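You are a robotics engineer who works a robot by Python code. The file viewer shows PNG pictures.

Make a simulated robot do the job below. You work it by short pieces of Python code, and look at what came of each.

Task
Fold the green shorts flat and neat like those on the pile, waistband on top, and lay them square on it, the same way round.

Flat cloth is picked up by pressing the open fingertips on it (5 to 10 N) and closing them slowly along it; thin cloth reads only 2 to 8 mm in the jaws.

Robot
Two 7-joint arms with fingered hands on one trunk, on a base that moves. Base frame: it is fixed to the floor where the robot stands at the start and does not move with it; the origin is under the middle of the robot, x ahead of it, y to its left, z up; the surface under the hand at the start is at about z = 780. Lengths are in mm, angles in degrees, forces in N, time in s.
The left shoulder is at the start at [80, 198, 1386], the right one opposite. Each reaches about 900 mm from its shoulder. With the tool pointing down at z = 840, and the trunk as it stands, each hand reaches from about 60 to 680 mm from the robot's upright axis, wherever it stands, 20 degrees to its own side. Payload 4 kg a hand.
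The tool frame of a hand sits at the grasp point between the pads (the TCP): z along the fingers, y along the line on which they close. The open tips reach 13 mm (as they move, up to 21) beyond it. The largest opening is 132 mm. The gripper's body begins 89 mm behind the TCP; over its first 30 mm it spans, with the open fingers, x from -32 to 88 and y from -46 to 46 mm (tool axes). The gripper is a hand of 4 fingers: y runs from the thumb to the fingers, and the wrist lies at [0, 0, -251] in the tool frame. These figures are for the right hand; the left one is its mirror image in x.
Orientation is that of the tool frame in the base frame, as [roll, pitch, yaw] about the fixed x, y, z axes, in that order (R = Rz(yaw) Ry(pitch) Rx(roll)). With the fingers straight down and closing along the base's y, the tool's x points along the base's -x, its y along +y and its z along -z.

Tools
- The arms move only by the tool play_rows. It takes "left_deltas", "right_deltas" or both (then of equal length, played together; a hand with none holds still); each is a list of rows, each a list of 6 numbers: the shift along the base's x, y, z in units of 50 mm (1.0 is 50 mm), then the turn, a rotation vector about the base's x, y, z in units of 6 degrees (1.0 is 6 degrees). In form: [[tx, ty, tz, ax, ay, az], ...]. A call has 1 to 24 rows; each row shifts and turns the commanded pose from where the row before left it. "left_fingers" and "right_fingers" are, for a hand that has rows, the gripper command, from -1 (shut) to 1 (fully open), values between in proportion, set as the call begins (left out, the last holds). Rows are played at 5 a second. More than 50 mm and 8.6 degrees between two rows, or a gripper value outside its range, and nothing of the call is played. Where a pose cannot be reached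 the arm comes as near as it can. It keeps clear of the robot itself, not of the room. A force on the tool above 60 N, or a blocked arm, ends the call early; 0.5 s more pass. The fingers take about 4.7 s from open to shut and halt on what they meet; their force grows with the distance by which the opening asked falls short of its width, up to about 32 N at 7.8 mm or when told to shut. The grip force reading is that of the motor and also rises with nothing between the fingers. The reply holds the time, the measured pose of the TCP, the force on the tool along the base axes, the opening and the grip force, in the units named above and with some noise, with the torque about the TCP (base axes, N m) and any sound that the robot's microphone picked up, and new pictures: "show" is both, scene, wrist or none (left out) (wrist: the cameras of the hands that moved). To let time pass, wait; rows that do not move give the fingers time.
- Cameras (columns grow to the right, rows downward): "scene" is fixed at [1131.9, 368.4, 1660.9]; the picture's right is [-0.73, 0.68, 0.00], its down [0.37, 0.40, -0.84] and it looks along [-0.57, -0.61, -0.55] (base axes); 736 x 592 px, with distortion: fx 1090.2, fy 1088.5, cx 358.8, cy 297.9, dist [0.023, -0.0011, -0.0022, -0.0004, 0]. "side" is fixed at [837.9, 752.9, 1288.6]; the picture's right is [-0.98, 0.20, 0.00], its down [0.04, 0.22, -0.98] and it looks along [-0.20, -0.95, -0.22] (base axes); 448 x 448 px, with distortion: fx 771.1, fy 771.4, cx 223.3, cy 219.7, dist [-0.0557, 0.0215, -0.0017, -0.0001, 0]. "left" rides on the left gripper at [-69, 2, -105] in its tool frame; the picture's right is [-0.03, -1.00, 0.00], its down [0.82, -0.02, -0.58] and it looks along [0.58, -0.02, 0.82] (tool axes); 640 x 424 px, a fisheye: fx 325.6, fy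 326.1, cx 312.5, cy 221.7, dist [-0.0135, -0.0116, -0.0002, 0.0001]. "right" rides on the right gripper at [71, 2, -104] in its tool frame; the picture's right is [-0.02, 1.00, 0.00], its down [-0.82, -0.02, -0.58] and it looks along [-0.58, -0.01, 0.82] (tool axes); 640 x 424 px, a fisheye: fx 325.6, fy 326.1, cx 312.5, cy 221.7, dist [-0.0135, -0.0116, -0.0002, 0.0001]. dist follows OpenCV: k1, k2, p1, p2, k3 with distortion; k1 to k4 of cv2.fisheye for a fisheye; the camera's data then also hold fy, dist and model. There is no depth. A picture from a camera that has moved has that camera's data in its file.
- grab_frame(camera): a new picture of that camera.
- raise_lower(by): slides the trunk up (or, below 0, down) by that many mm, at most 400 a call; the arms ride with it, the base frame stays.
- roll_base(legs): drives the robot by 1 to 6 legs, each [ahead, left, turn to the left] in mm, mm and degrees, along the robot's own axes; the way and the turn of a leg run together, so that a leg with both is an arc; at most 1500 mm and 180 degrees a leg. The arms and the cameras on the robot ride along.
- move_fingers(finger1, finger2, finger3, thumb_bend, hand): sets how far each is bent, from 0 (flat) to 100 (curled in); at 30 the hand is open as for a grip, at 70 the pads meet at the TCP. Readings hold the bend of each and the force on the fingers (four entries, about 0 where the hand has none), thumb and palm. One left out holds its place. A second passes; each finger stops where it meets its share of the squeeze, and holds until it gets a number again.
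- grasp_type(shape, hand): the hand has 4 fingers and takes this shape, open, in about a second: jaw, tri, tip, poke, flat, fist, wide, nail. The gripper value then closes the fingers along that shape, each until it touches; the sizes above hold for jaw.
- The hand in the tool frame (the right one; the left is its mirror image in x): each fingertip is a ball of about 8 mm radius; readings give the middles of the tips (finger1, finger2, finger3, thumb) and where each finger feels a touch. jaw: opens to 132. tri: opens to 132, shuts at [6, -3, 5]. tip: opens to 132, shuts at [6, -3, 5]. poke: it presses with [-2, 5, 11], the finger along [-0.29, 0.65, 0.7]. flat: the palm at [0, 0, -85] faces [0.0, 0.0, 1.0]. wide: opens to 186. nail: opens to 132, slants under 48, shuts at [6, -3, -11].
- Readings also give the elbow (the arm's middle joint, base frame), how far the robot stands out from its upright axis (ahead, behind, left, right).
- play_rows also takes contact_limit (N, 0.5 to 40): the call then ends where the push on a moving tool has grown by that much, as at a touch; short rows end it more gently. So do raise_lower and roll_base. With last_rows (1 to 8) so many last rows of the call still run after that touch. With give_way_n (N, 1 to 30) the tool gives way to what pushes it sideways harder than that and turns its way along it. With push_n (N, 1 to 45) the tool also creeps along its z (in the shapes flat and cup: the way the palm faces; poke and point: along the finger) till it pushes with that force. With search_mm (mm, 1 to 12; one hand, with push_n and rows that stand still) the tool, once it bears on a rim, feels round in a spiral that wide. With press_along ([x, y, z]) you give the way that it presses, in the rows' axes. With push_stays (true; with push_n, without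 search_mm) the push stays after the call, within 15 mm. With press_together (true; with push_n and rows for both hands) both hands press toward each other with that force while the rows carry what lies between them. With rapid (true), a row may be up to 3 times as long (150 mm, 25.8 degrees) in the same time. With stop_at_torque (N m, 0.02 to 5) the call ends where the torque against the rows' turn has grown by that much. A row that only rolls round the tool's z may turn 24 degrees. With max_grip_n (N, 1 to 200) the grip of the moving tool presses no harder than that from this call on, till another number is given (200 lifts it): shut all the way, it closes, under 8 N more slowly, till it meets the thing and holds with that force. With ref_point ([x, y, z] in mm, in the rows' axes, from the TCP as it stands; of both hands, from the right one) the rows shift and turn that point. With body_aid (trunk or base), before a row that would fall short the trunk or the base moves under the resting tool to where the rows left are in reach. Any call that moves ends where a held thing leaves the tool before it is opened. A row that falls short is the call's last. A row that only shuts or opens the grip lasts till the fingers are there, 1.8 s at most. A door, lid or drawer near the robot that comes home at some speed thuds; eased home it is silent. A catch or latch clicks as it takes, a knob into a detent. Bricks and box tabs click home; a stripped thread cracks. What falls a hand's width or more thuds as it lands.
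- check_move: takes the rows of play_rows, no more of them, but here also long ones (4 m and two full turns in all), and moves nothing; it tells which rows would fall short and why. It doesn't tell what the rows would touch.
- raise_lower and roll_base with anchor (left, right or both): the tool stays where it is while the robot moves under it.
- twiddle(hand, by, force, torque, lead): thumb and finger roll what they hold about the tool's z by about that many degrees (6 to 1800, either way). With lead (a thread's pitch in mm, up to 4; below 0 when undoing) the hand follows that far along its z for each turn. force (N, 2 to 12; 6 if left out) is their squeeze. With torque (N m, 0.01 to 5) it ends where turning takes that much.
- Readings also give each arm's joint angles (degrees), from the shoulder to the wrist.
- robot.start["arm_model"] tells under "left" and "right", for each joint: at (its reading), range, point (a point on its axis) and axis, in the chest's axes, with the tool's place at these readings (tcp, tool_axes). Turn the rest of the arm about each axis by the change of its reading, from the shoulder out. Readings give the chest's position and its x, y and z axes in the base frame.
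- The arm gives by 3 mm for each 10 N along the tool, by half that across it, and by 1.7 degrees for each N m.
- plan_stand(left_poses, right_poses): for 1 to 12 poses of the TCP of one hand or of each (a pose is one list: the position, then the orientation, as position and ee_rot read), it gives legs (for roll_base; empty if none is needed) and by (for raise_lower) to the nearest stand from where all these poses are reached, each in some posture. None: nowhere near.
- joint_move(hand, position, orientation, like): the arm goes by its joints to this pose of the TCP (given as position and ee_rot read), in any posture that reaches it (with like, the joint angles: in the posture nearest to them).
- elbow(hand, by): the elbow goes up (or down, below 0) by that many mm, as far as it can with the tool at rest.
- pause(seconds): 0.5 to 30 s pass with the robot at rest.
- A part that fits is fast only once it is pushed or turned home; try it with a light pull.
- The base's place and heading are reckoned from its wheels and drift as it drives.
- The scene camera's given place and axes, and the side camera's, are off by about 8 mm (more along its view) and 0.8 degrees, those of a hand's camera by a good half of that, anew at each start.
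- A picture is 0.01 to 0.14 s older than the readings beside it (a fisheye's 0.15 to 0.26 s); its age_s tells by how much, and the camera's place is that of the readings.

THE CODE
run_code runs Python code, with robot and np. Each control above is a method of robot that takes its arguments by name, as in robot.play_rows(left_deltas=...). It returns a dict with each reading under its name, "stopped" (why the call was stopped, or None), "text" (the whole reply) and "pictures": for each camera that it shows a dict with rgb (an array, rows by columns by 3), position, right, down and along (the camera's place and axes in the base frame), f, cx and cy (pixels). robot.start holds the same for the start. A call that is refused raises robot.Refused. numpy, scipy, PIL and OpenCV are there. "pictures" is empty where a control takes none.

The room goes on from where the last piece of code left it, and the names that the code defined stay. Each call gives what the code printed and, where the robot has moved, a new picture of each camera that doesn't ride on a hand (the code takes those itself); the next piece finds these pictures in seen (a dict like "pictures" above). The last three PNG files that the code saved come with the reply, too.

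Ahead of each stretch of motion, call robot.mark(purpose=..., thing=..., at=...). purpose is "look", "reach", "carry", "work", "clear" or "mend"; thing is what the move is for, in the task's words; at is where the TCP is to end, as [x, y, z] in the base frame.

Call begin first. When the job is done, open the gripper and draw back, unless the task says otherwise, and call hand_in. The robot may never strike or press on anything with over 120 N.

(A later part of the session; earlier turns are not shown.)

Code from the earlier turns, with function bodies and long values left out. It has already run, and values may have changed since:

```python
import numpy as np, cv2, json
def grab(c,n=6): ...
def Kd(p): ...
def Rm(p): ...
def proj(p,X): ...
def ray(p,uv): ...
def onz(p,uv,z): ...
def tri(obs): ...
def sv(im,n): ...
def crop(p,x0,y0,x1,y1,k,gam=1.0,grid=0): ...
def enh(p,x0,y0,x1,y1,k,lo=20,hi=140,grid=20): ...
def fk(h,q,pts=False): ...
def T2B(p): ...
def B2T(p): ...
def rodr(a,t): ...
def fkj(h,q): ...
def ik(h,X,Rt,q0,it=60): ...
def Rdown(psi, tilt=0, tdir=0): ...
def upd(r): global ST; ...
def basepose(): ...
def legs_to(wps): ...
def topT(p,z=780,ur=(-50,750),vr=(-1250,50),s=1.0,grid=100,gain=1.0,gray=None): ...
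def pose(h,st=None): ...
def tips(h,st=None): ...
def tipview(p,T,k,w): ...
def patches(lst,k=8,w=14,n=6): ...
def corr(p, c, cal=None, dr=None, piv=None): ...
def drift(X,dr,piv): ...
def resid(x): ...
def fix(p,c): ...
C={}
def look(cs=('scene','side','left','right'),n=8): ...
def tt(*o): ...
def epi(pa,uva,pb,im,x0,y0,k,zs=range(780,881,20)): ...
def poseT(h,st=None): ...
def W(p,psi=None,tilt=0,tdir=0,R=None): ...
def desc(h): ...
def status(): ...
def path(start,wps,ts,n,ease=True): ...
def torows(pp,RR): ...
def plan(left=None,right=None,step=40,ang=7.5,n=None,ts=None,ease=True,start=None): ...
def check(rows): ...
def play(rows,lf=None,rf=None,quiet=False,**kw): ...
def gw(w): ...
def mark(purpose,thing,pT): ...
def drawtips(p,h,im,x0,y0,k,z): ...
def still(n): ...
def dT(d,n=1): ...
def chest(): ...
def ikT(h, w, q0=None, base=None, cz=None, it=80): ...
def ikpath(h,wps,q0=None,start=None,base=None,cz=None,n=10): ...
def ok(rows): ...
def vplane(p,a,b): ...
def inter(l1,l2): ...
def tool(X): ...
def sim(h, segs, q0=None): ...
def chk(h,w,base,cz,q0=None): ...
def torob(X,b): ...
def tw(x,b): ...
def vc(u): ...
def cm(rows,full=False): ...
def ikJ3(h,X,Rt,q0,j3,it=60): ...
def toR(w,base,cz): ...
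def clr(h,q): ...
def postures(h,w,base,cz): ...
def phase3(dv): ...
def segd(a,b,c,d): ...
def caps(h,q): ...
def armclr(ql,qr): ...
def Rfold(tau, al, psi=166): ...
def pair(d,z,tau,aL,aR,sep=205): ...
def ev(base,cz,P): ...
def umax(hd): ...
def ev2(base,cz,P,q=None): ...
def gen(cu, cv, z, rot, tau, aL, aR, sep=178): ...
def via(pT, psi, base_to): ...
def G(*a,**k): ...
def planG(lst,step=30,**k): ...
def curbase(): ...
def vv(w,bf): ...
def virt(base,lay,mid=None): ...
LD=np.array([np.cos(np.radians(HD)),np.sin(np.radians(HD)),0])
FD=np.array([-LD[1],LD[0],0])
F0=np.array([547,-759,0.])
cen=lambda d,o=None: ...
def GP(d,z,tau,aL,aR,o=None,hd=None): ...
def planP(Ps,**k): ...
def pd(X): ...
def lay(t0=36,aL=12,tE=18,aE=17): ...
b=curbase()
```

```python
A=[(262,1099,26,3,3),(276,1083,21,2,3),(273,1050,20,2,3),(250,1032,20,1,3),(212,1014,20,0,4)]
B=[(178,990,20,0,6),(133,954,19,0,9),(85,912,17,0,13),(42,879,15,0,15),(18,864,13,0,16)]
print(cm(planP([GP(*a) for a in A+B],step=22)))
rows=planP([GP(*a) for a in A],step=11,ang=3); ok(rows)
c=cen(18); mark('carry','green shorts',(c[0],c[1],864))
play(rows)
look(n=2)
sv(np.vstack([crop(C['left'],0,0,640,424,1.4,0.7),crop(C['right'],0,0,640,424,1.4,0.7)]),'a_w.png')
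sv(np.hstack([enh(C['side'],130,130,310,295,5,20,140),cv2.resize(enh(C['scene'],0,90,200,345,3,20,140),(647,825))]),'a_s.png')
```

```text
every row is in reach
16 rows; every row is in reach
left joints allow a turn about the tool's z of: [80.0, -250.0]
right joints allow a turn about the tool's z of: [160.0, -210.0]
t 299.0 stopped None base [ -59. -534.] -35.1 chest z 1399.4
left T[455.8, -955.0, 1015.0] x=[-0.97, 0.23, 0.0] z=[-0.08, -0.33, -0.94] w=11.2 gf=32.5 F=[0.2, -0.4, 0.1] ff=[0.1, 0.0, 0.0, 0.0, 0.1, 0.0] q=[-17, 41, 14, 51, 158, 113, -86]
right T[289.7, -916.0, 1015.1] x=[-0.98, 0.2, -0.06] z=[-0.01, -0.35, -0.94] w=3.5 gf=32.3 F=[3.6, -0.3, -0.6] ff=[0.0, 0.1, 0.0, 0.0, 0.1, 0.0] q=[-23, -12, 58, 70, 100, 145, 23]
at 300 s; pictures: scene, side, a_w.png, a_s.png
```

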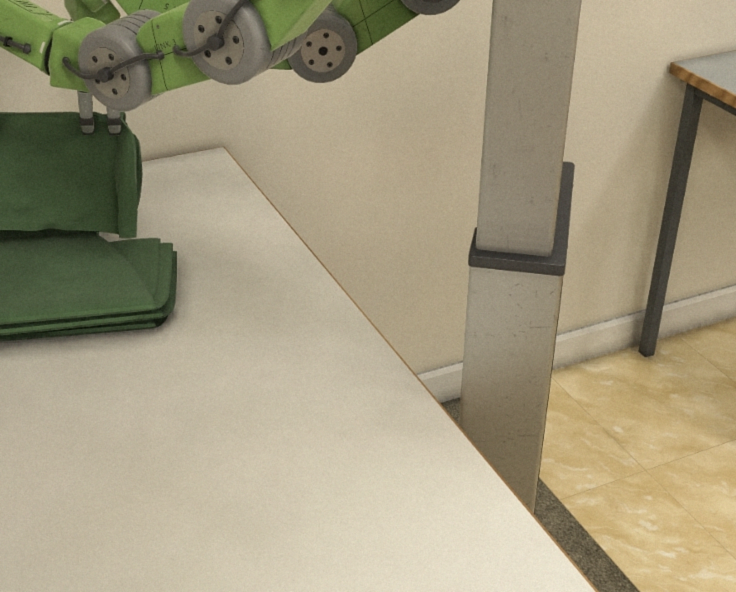

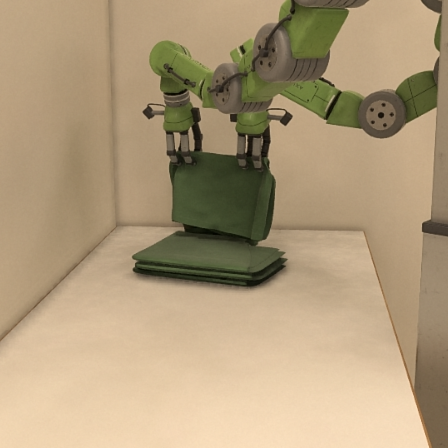

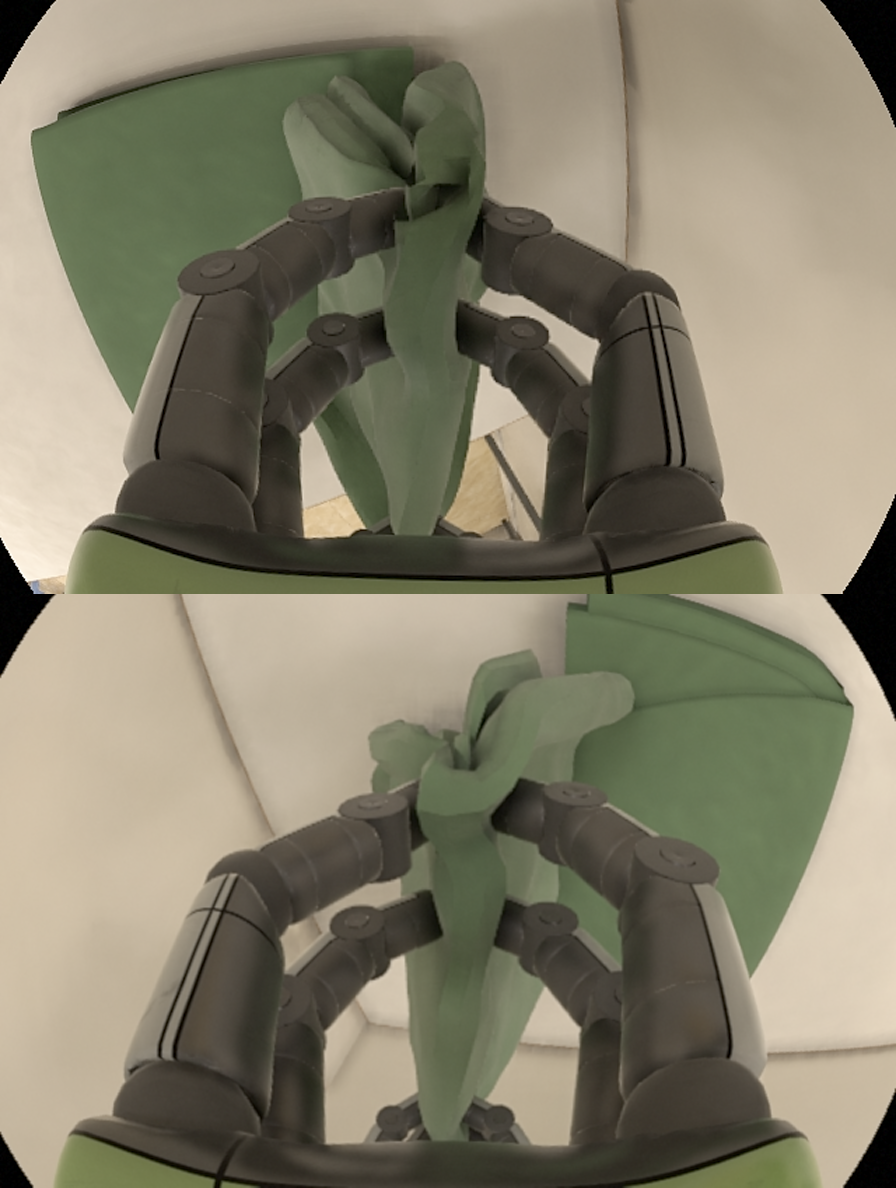

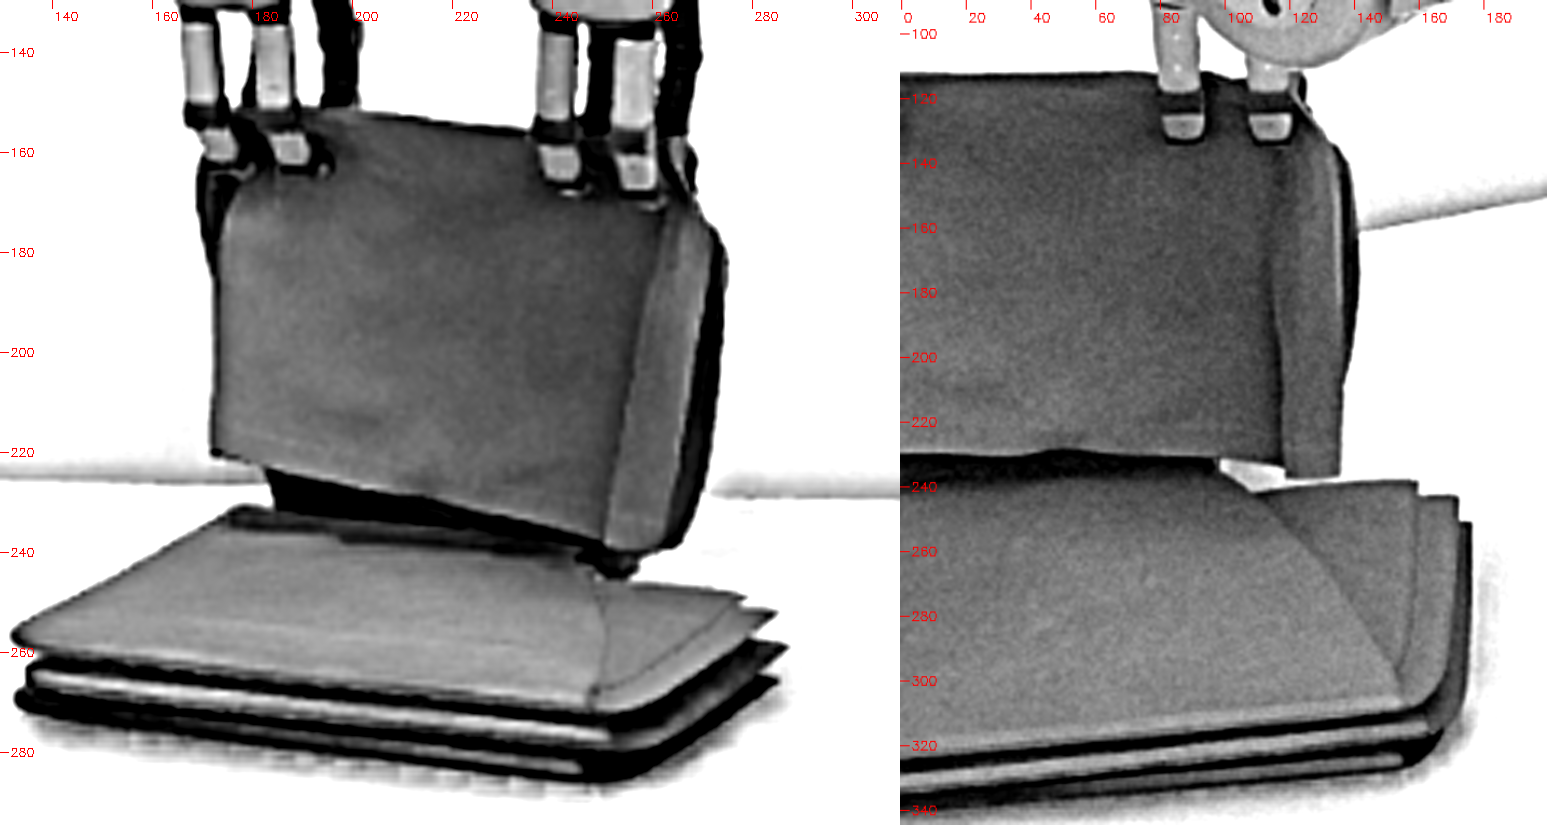

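```python
B=[(176,990,20,0,6),(130,955,19,0,9),(83,913,17,0,13),(42,881,15,0,15),(20,866,13,0,16)]
rows=planP([GP(*a) for a in B],step=13,ang=3); ok(rows)
play(rows)
look(n=3)
sv(np.vstack([crop(C['left'],0,0,640,424,1.4,0.7),crop(C['right'],0,0,640,424,1.4,0.7)]),'a_w.png')
sv(np.hstack([enh(C['side'],115,170,310,295,5,20,150),cv2.resize(enh(C['scene'],0,170,200,345,3,20,140),(714,625))]),'a_s.png')
```

```text
22 rows; every row is in reach
left joints allow a turn about the tool's z of: [70.0, -270.0]
right joints allow a turn about the tool's z of: [90.0, -260.0]
t 304.5 stopped None base [ -59. -534.] -35.1 chest z 1399.4
left T[499.5, -767.6, 866.4] x=[-0.97, 0.22, -0.0] z=[-0.05, -0.22, -0.97] w=11.1 gf=32.0 F=[-0.8, -1.1, 0.4] ff=[0.0, 0.0, 0.1, 0.0, 0.0, 0.0] q=[-2, 19, 15, 62, 157, 108, -100]
right T[334.0, -729.5, 866.1] x=[-0.95, 0.15, -0.27] z=[0.22, -0.28, -0.94] w=3.5 gf=32.2 F=[1.1, -1.1, -0.5] ff=[0.1, 0.1, 0.0, 0.0, 0.0, 0.0] q=[-47, -4, 26, 78, 126, 109, 77]
at 304 s; pictures: scene, side, a_w.png, a_s.png
```

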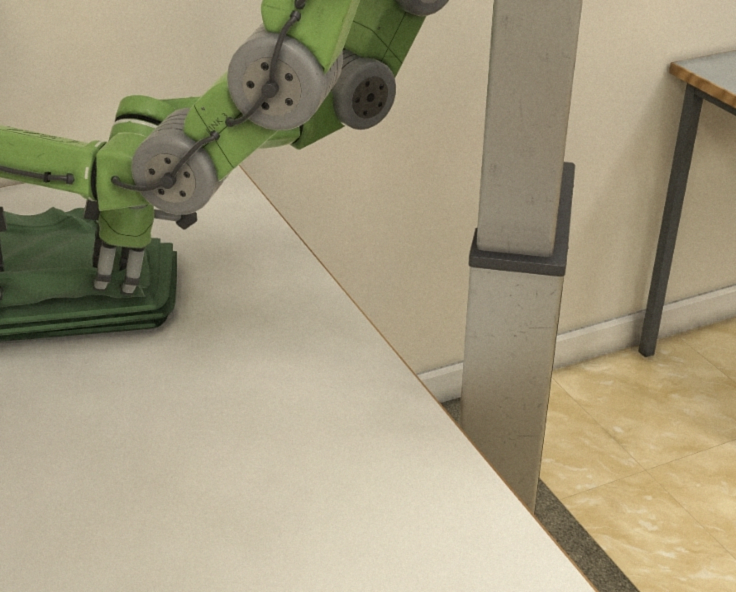

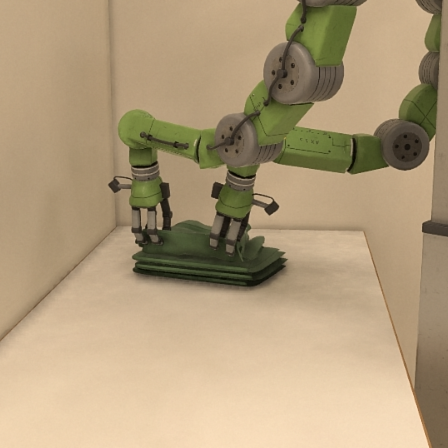

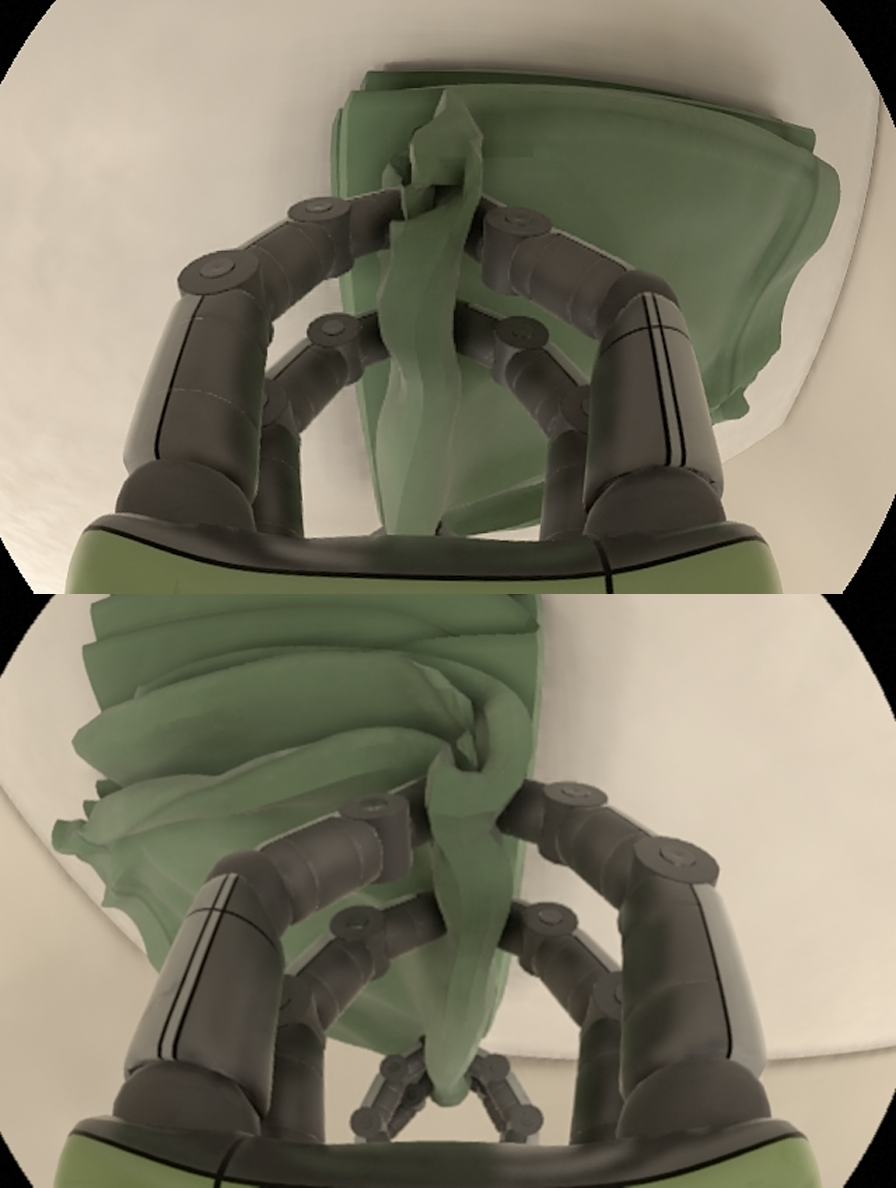

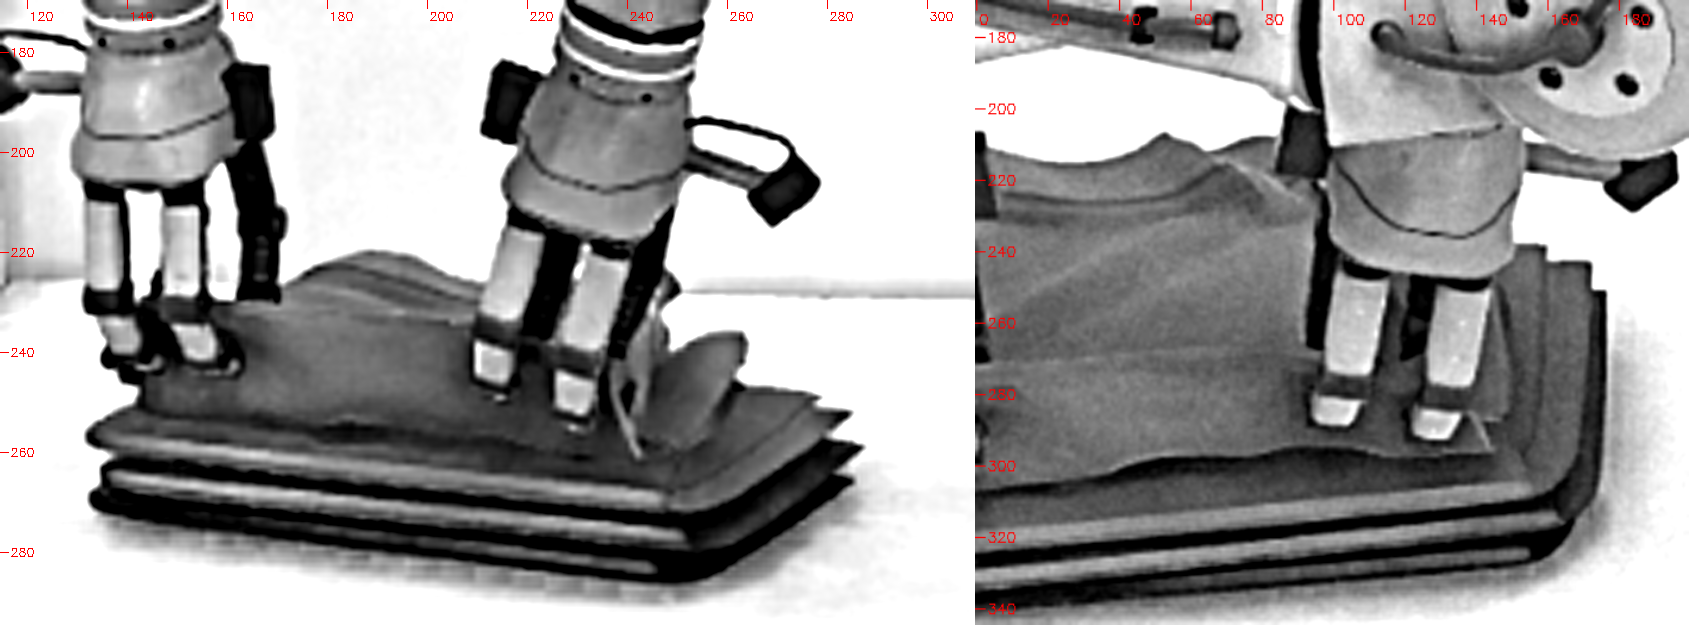

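```python
look(n=8); V10={c:C[c] for c in C}
a=topT(C['left'],836,(180,600),(-1080,-660),2.0,grid=50,gray=(25,150)); b=topT(C['right'],836,(180,600),(-1080,-660),2.0,grid=50,gray=(25,150))
sv(np.hstack([a,b]),'a_top.png')
sv(enh(C['right'],20,0,420,330,3.5,20,130),'a_r.png')
sv(enh(C['left'],220,30,620,400,3,20,130),'a_l.png')
```

```text
at 304 s; pictures: a_top.png, a_r.png, a_l.png
```

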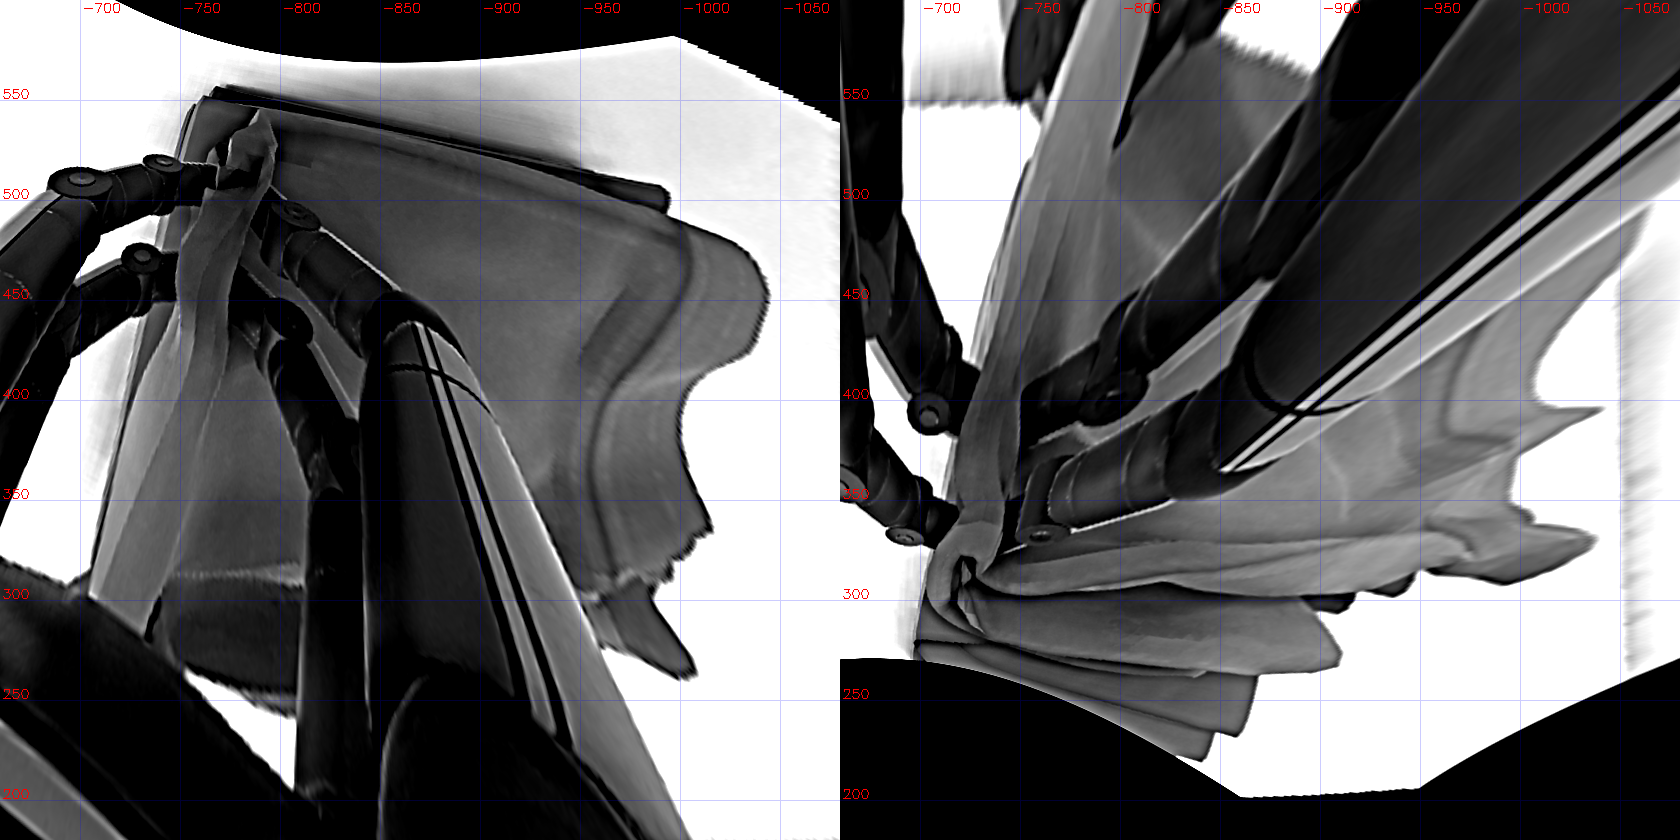

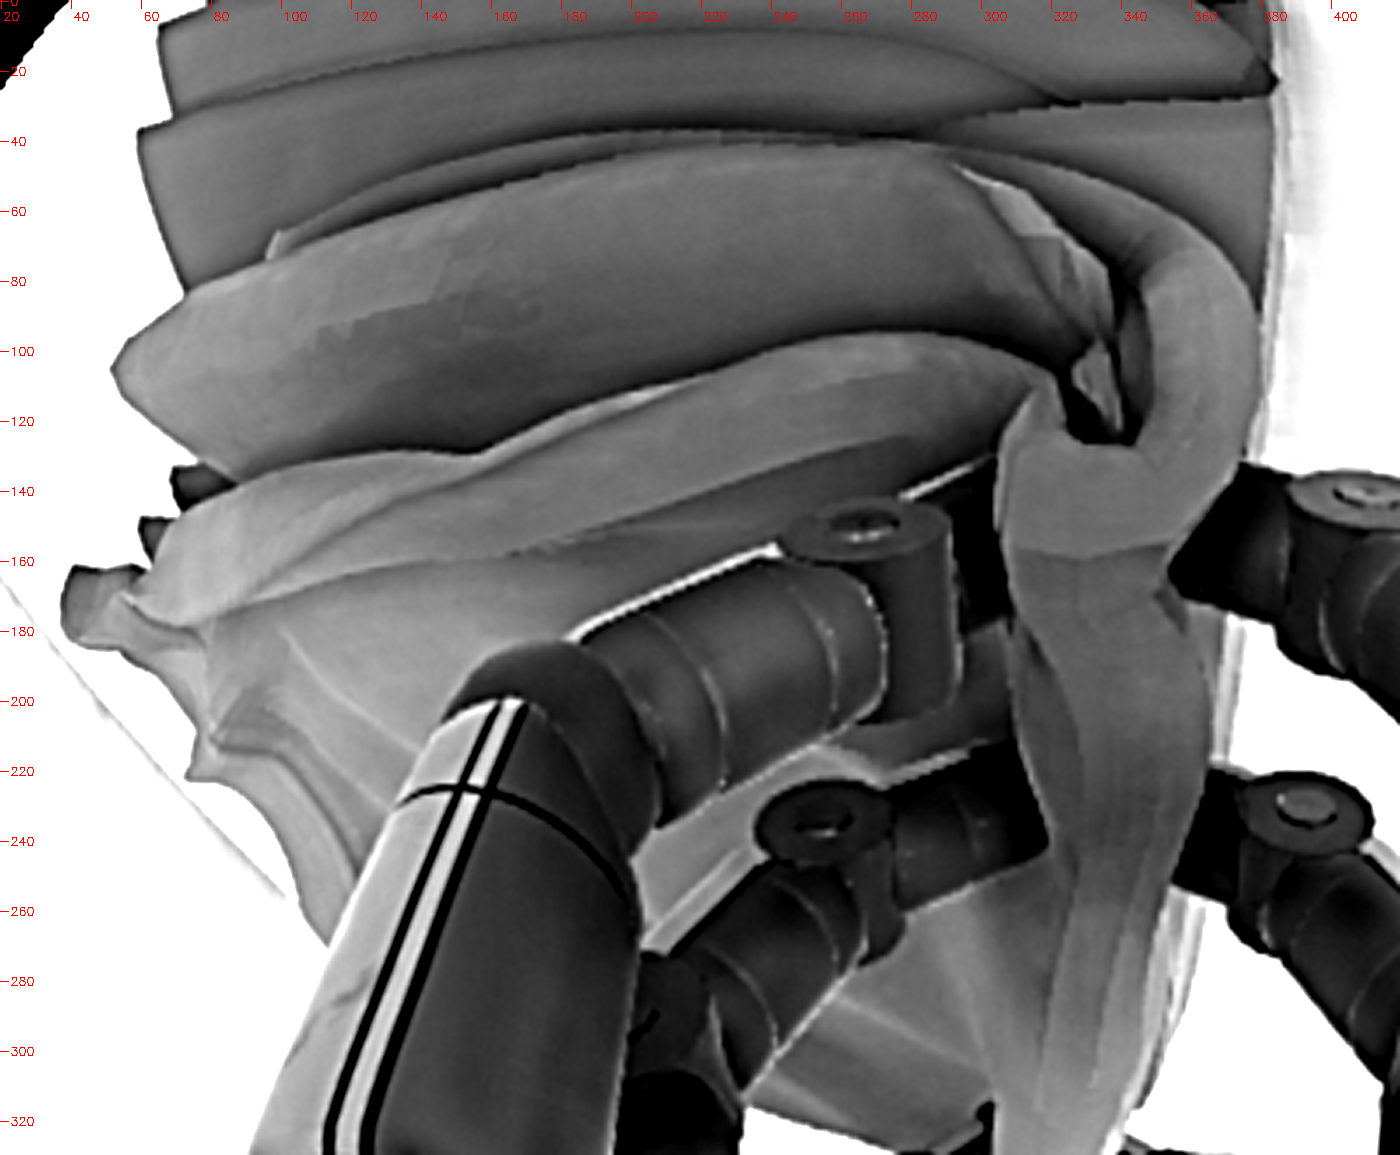

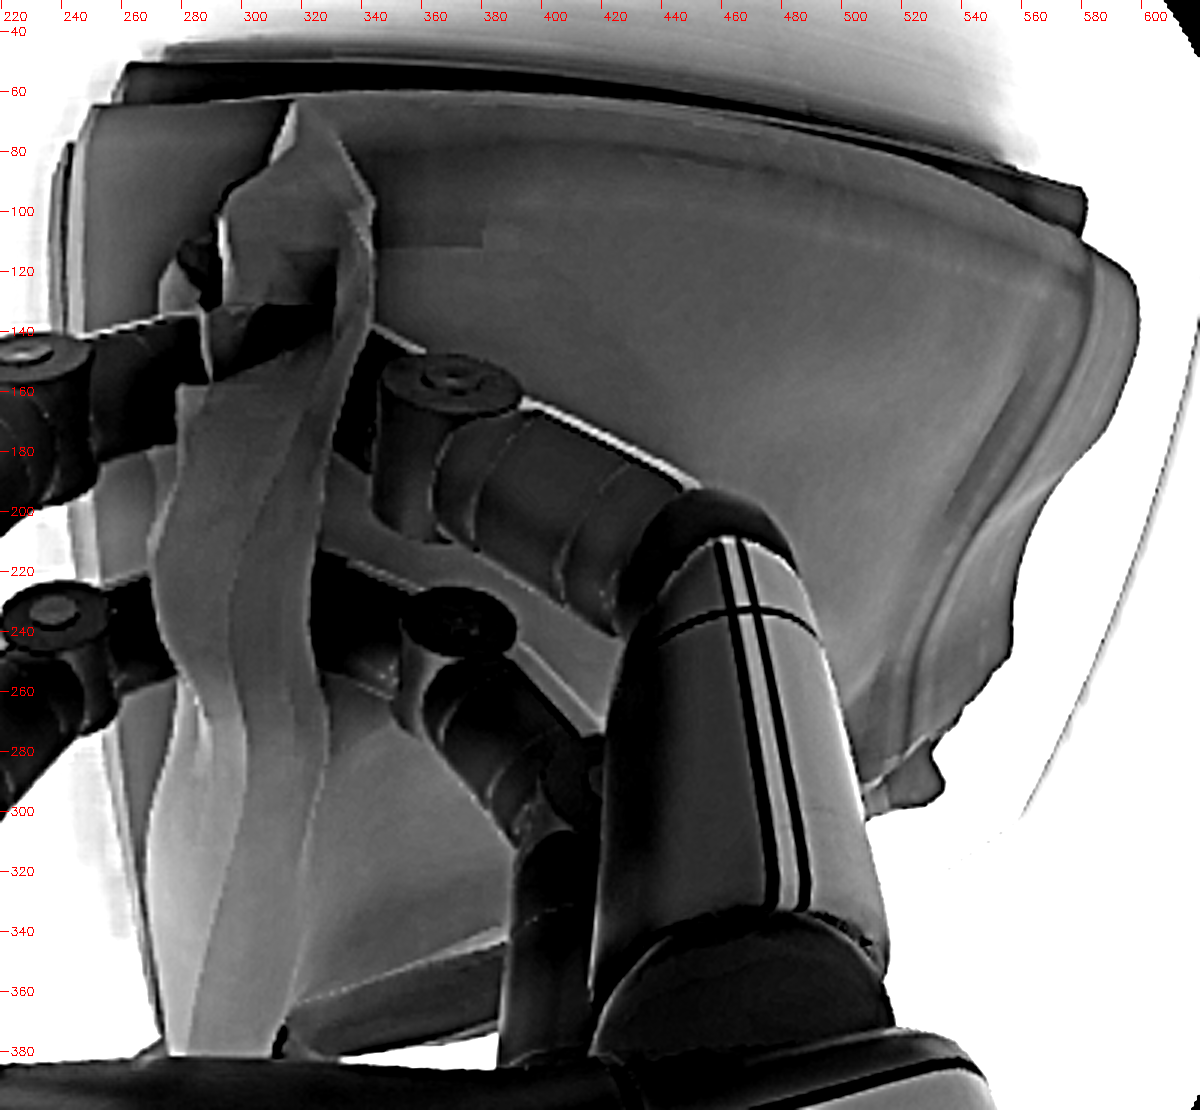

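```python
rows=planP([GP(-2,862,8,0,16),GP(-26,861,3,0,16)],n=12); ok(rows)
rows={h:np.vstack([still(2),r]) for h,r in rows.items()}
c=cen(-26); mark('clear','green shorts',(c[0],c[1],861))
play(rows,lf=gw(52),rf=gw(52))
look(n=6); V11={c:C[c] for c in C}
sv(np.vstack([crop(C['left'],0,0,640,424,1.4,0.7),crop(C['right'],0,0,640,424,1.4,0.7)]),'a_w.png')
sv(np.hstack([enh(C['side'],115,170,310,295,5,20,150),cv2.resize(enh(C['scene'],0,170,200,345,3,20,140),(714,625))]),'a_s.png')
```

```text
12 rows; every row is in reach
left joints allow a turn about the tool's z of: [70.0, -270.0]
right joints allow a turn about the tool's z of: [90.0, -260.0]
t 309.1 stopped None base [ -59. -534.] -35.1 chest z 1399.4
left T[510.6, -724.1, 860.5] x=[-0.97, 0.23, -0.0] z=[-0.01, -0.05, -1.0] w=50.9 gf=0.1 F=[0.6, -1.2, 0.6] ff=[0.0, 0.1, 0.1, 0.1, 0.0, 0.1] q=[-2, 18, 16, 60, 145, 114, -104]
right T[345.0, -686.4, 860.5] x=[-0.94, 0.2, -0.28] z=[0.26, -0.11, -0.96] w=52.5 gf=0.1 F=[0.1, 1.0, -0.5] ff=[0.1, 0.0, 0.1, 0.0, 0.0, 0.0] q=[-47, -3, 24, 79, 138, 104, 82]
at 309 s; pictures: scene, side, a_w.png, a_s.png
```

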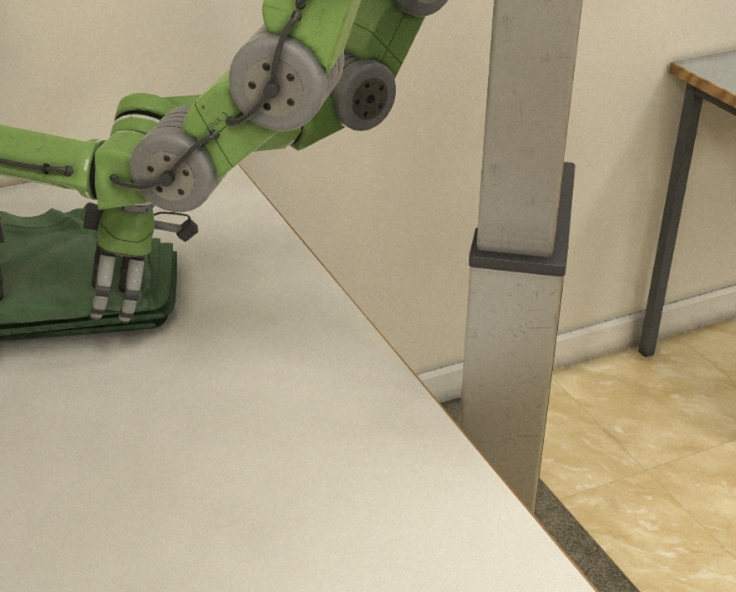

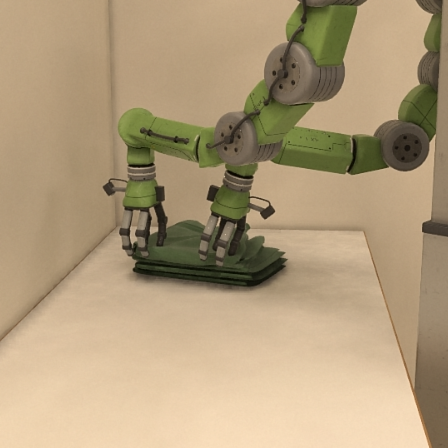

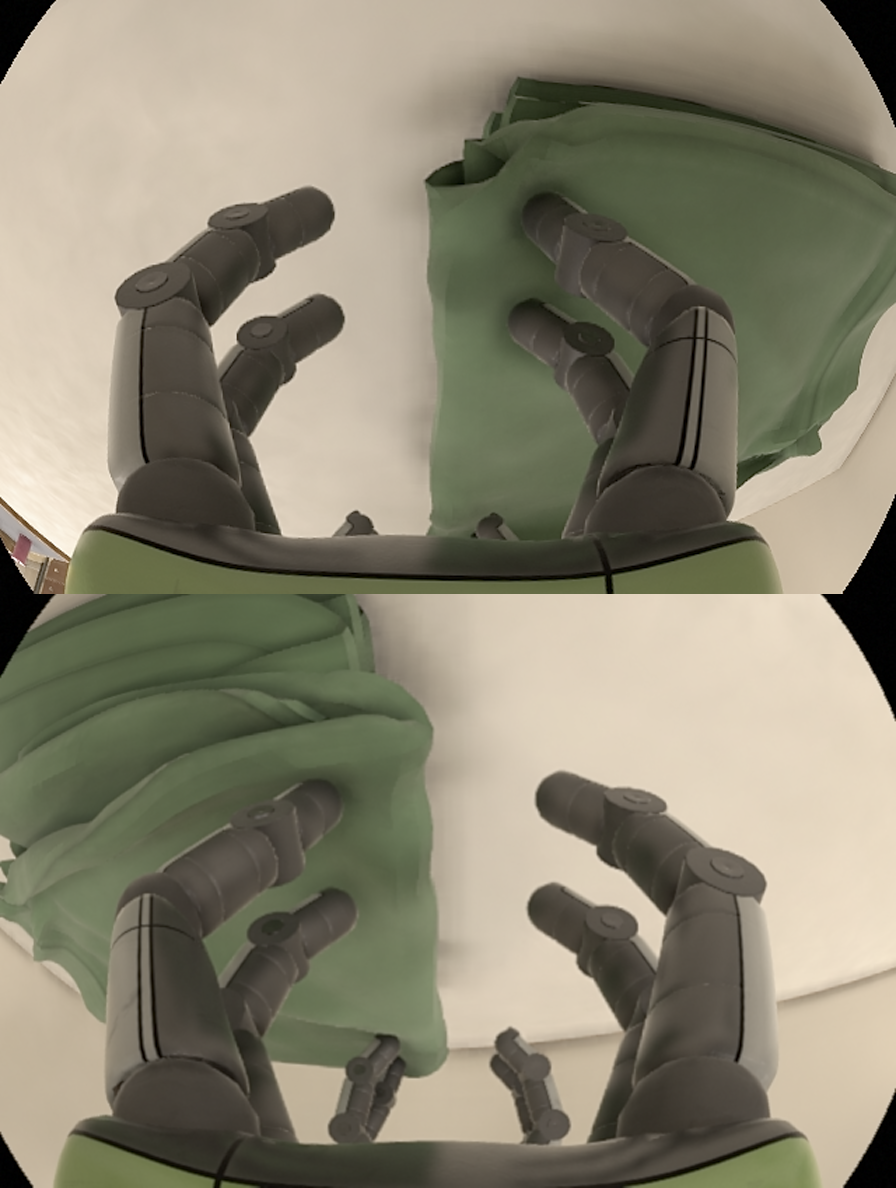

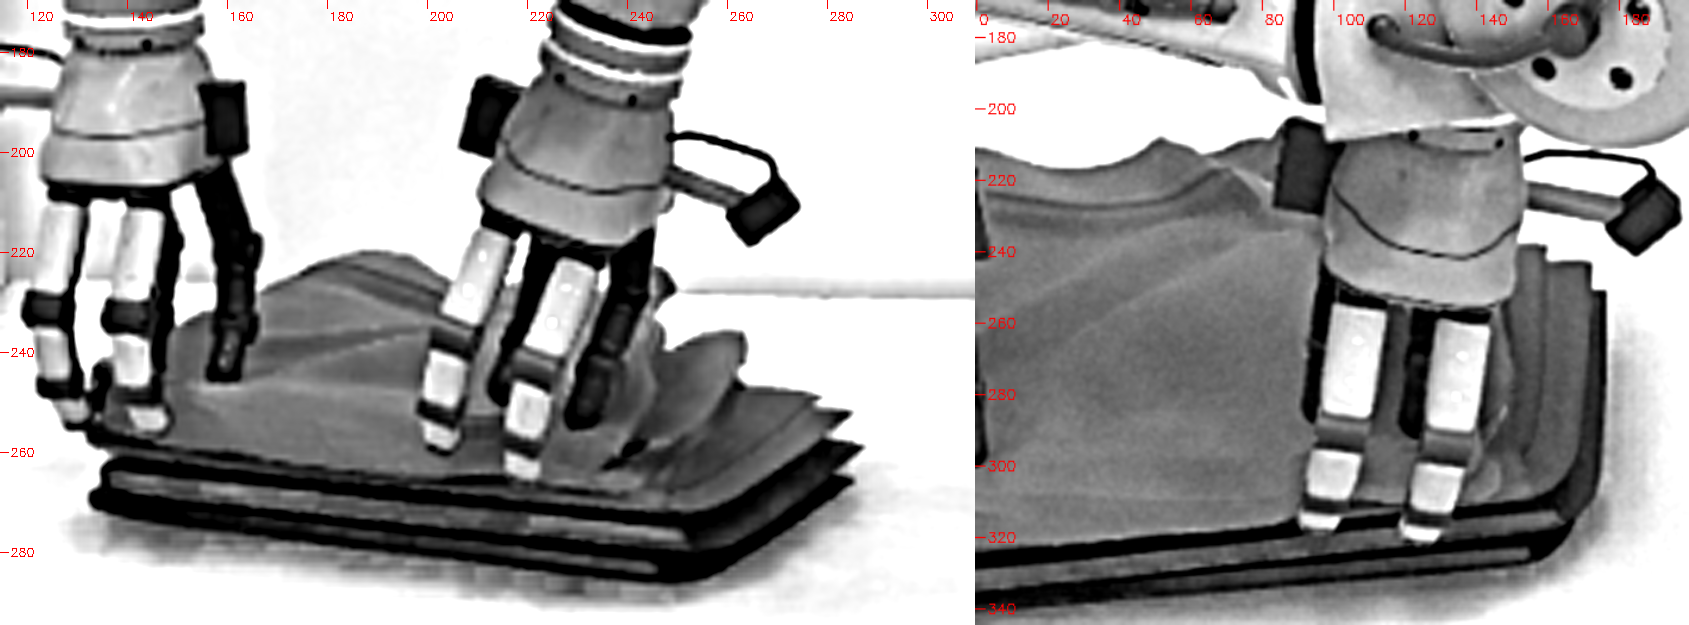

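```python
pl=F0+LD*70-FD*45; pr=F0+LD*90-FD*265
L=[GP(-24,895,3,0,16)[0],(pl+[0,0,975],Rfold(8,2,167))]
Rr=[GP(-24,895,3,0,16)[1],(pr+[0,0,965],Rfold(6,12,167))]
rows=plan(left=L,right=Rr,step=25); ok(rows)
mark('clear','green shorts',((pl[0]+pr[0])/2,(pl[1]+pr[1])/2,970))
play(rows)
look(n=8); V12={c:C[c] for c in C}
sv(np.vstack([crop(C['left'],0,0,640,424,1.5,0.7),crop(C['right'],0,0,640,424,1.5,0.7)]),'a_w.png')
sv(np.hstack([enh(C['side'],115,190,310,295,6,20,150),cv2.resize(enh(C['scene'],0,190,200,345,4,20,140),(813,630))]),'a_s.png')
a=topT(C['left'],840,(180,600),(-1080,-660),2.0,grid=50,gray=(25,150)); b=topT(C['right'],840,(180,600),(-1080,-660),2.0,grid=50,gray=(25,150))
sv(np.hstack([a,b]),'a_top.png')
```

```text
9 rows; every row is in reach
left joints allow a turn about the tool's z of: [70.0, -270.0]
right joints allow a turn about the tool's z of: [130.0, -230.0]
t 311.5 stopped None base [ -59. -534.] -35.1 chest z 1398.5
left T[487.3, -817.7, 974.7] x=[-0.97, 0.22, -0.03] z=[-0.0, -0.14, -0.99] w=52.5 gf=0.1 F=[0.6, -0.0, -0.8] ff=[0.0, 0.0, 0.0, 0.1, 0.0, 0.0] q=[-10, 24, 23, 63, 138, 131, -104]
right T[268.4, -787.2, 965.1] x=[-0.96, 0.2, -0.21] z=[0.18, -0.14, -0.97] w=52.4 gf=0.2 F=[-0.5, 1.5, -1.2] ff=[0.1, 0.1, 0.0, 0.1, 0.1, 0.0] q=[-33, -22, 45, 94, 122, 135, 47]
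at 311 s; pictures: scene, side, a_w.png, a_s.png, a_top.png
```

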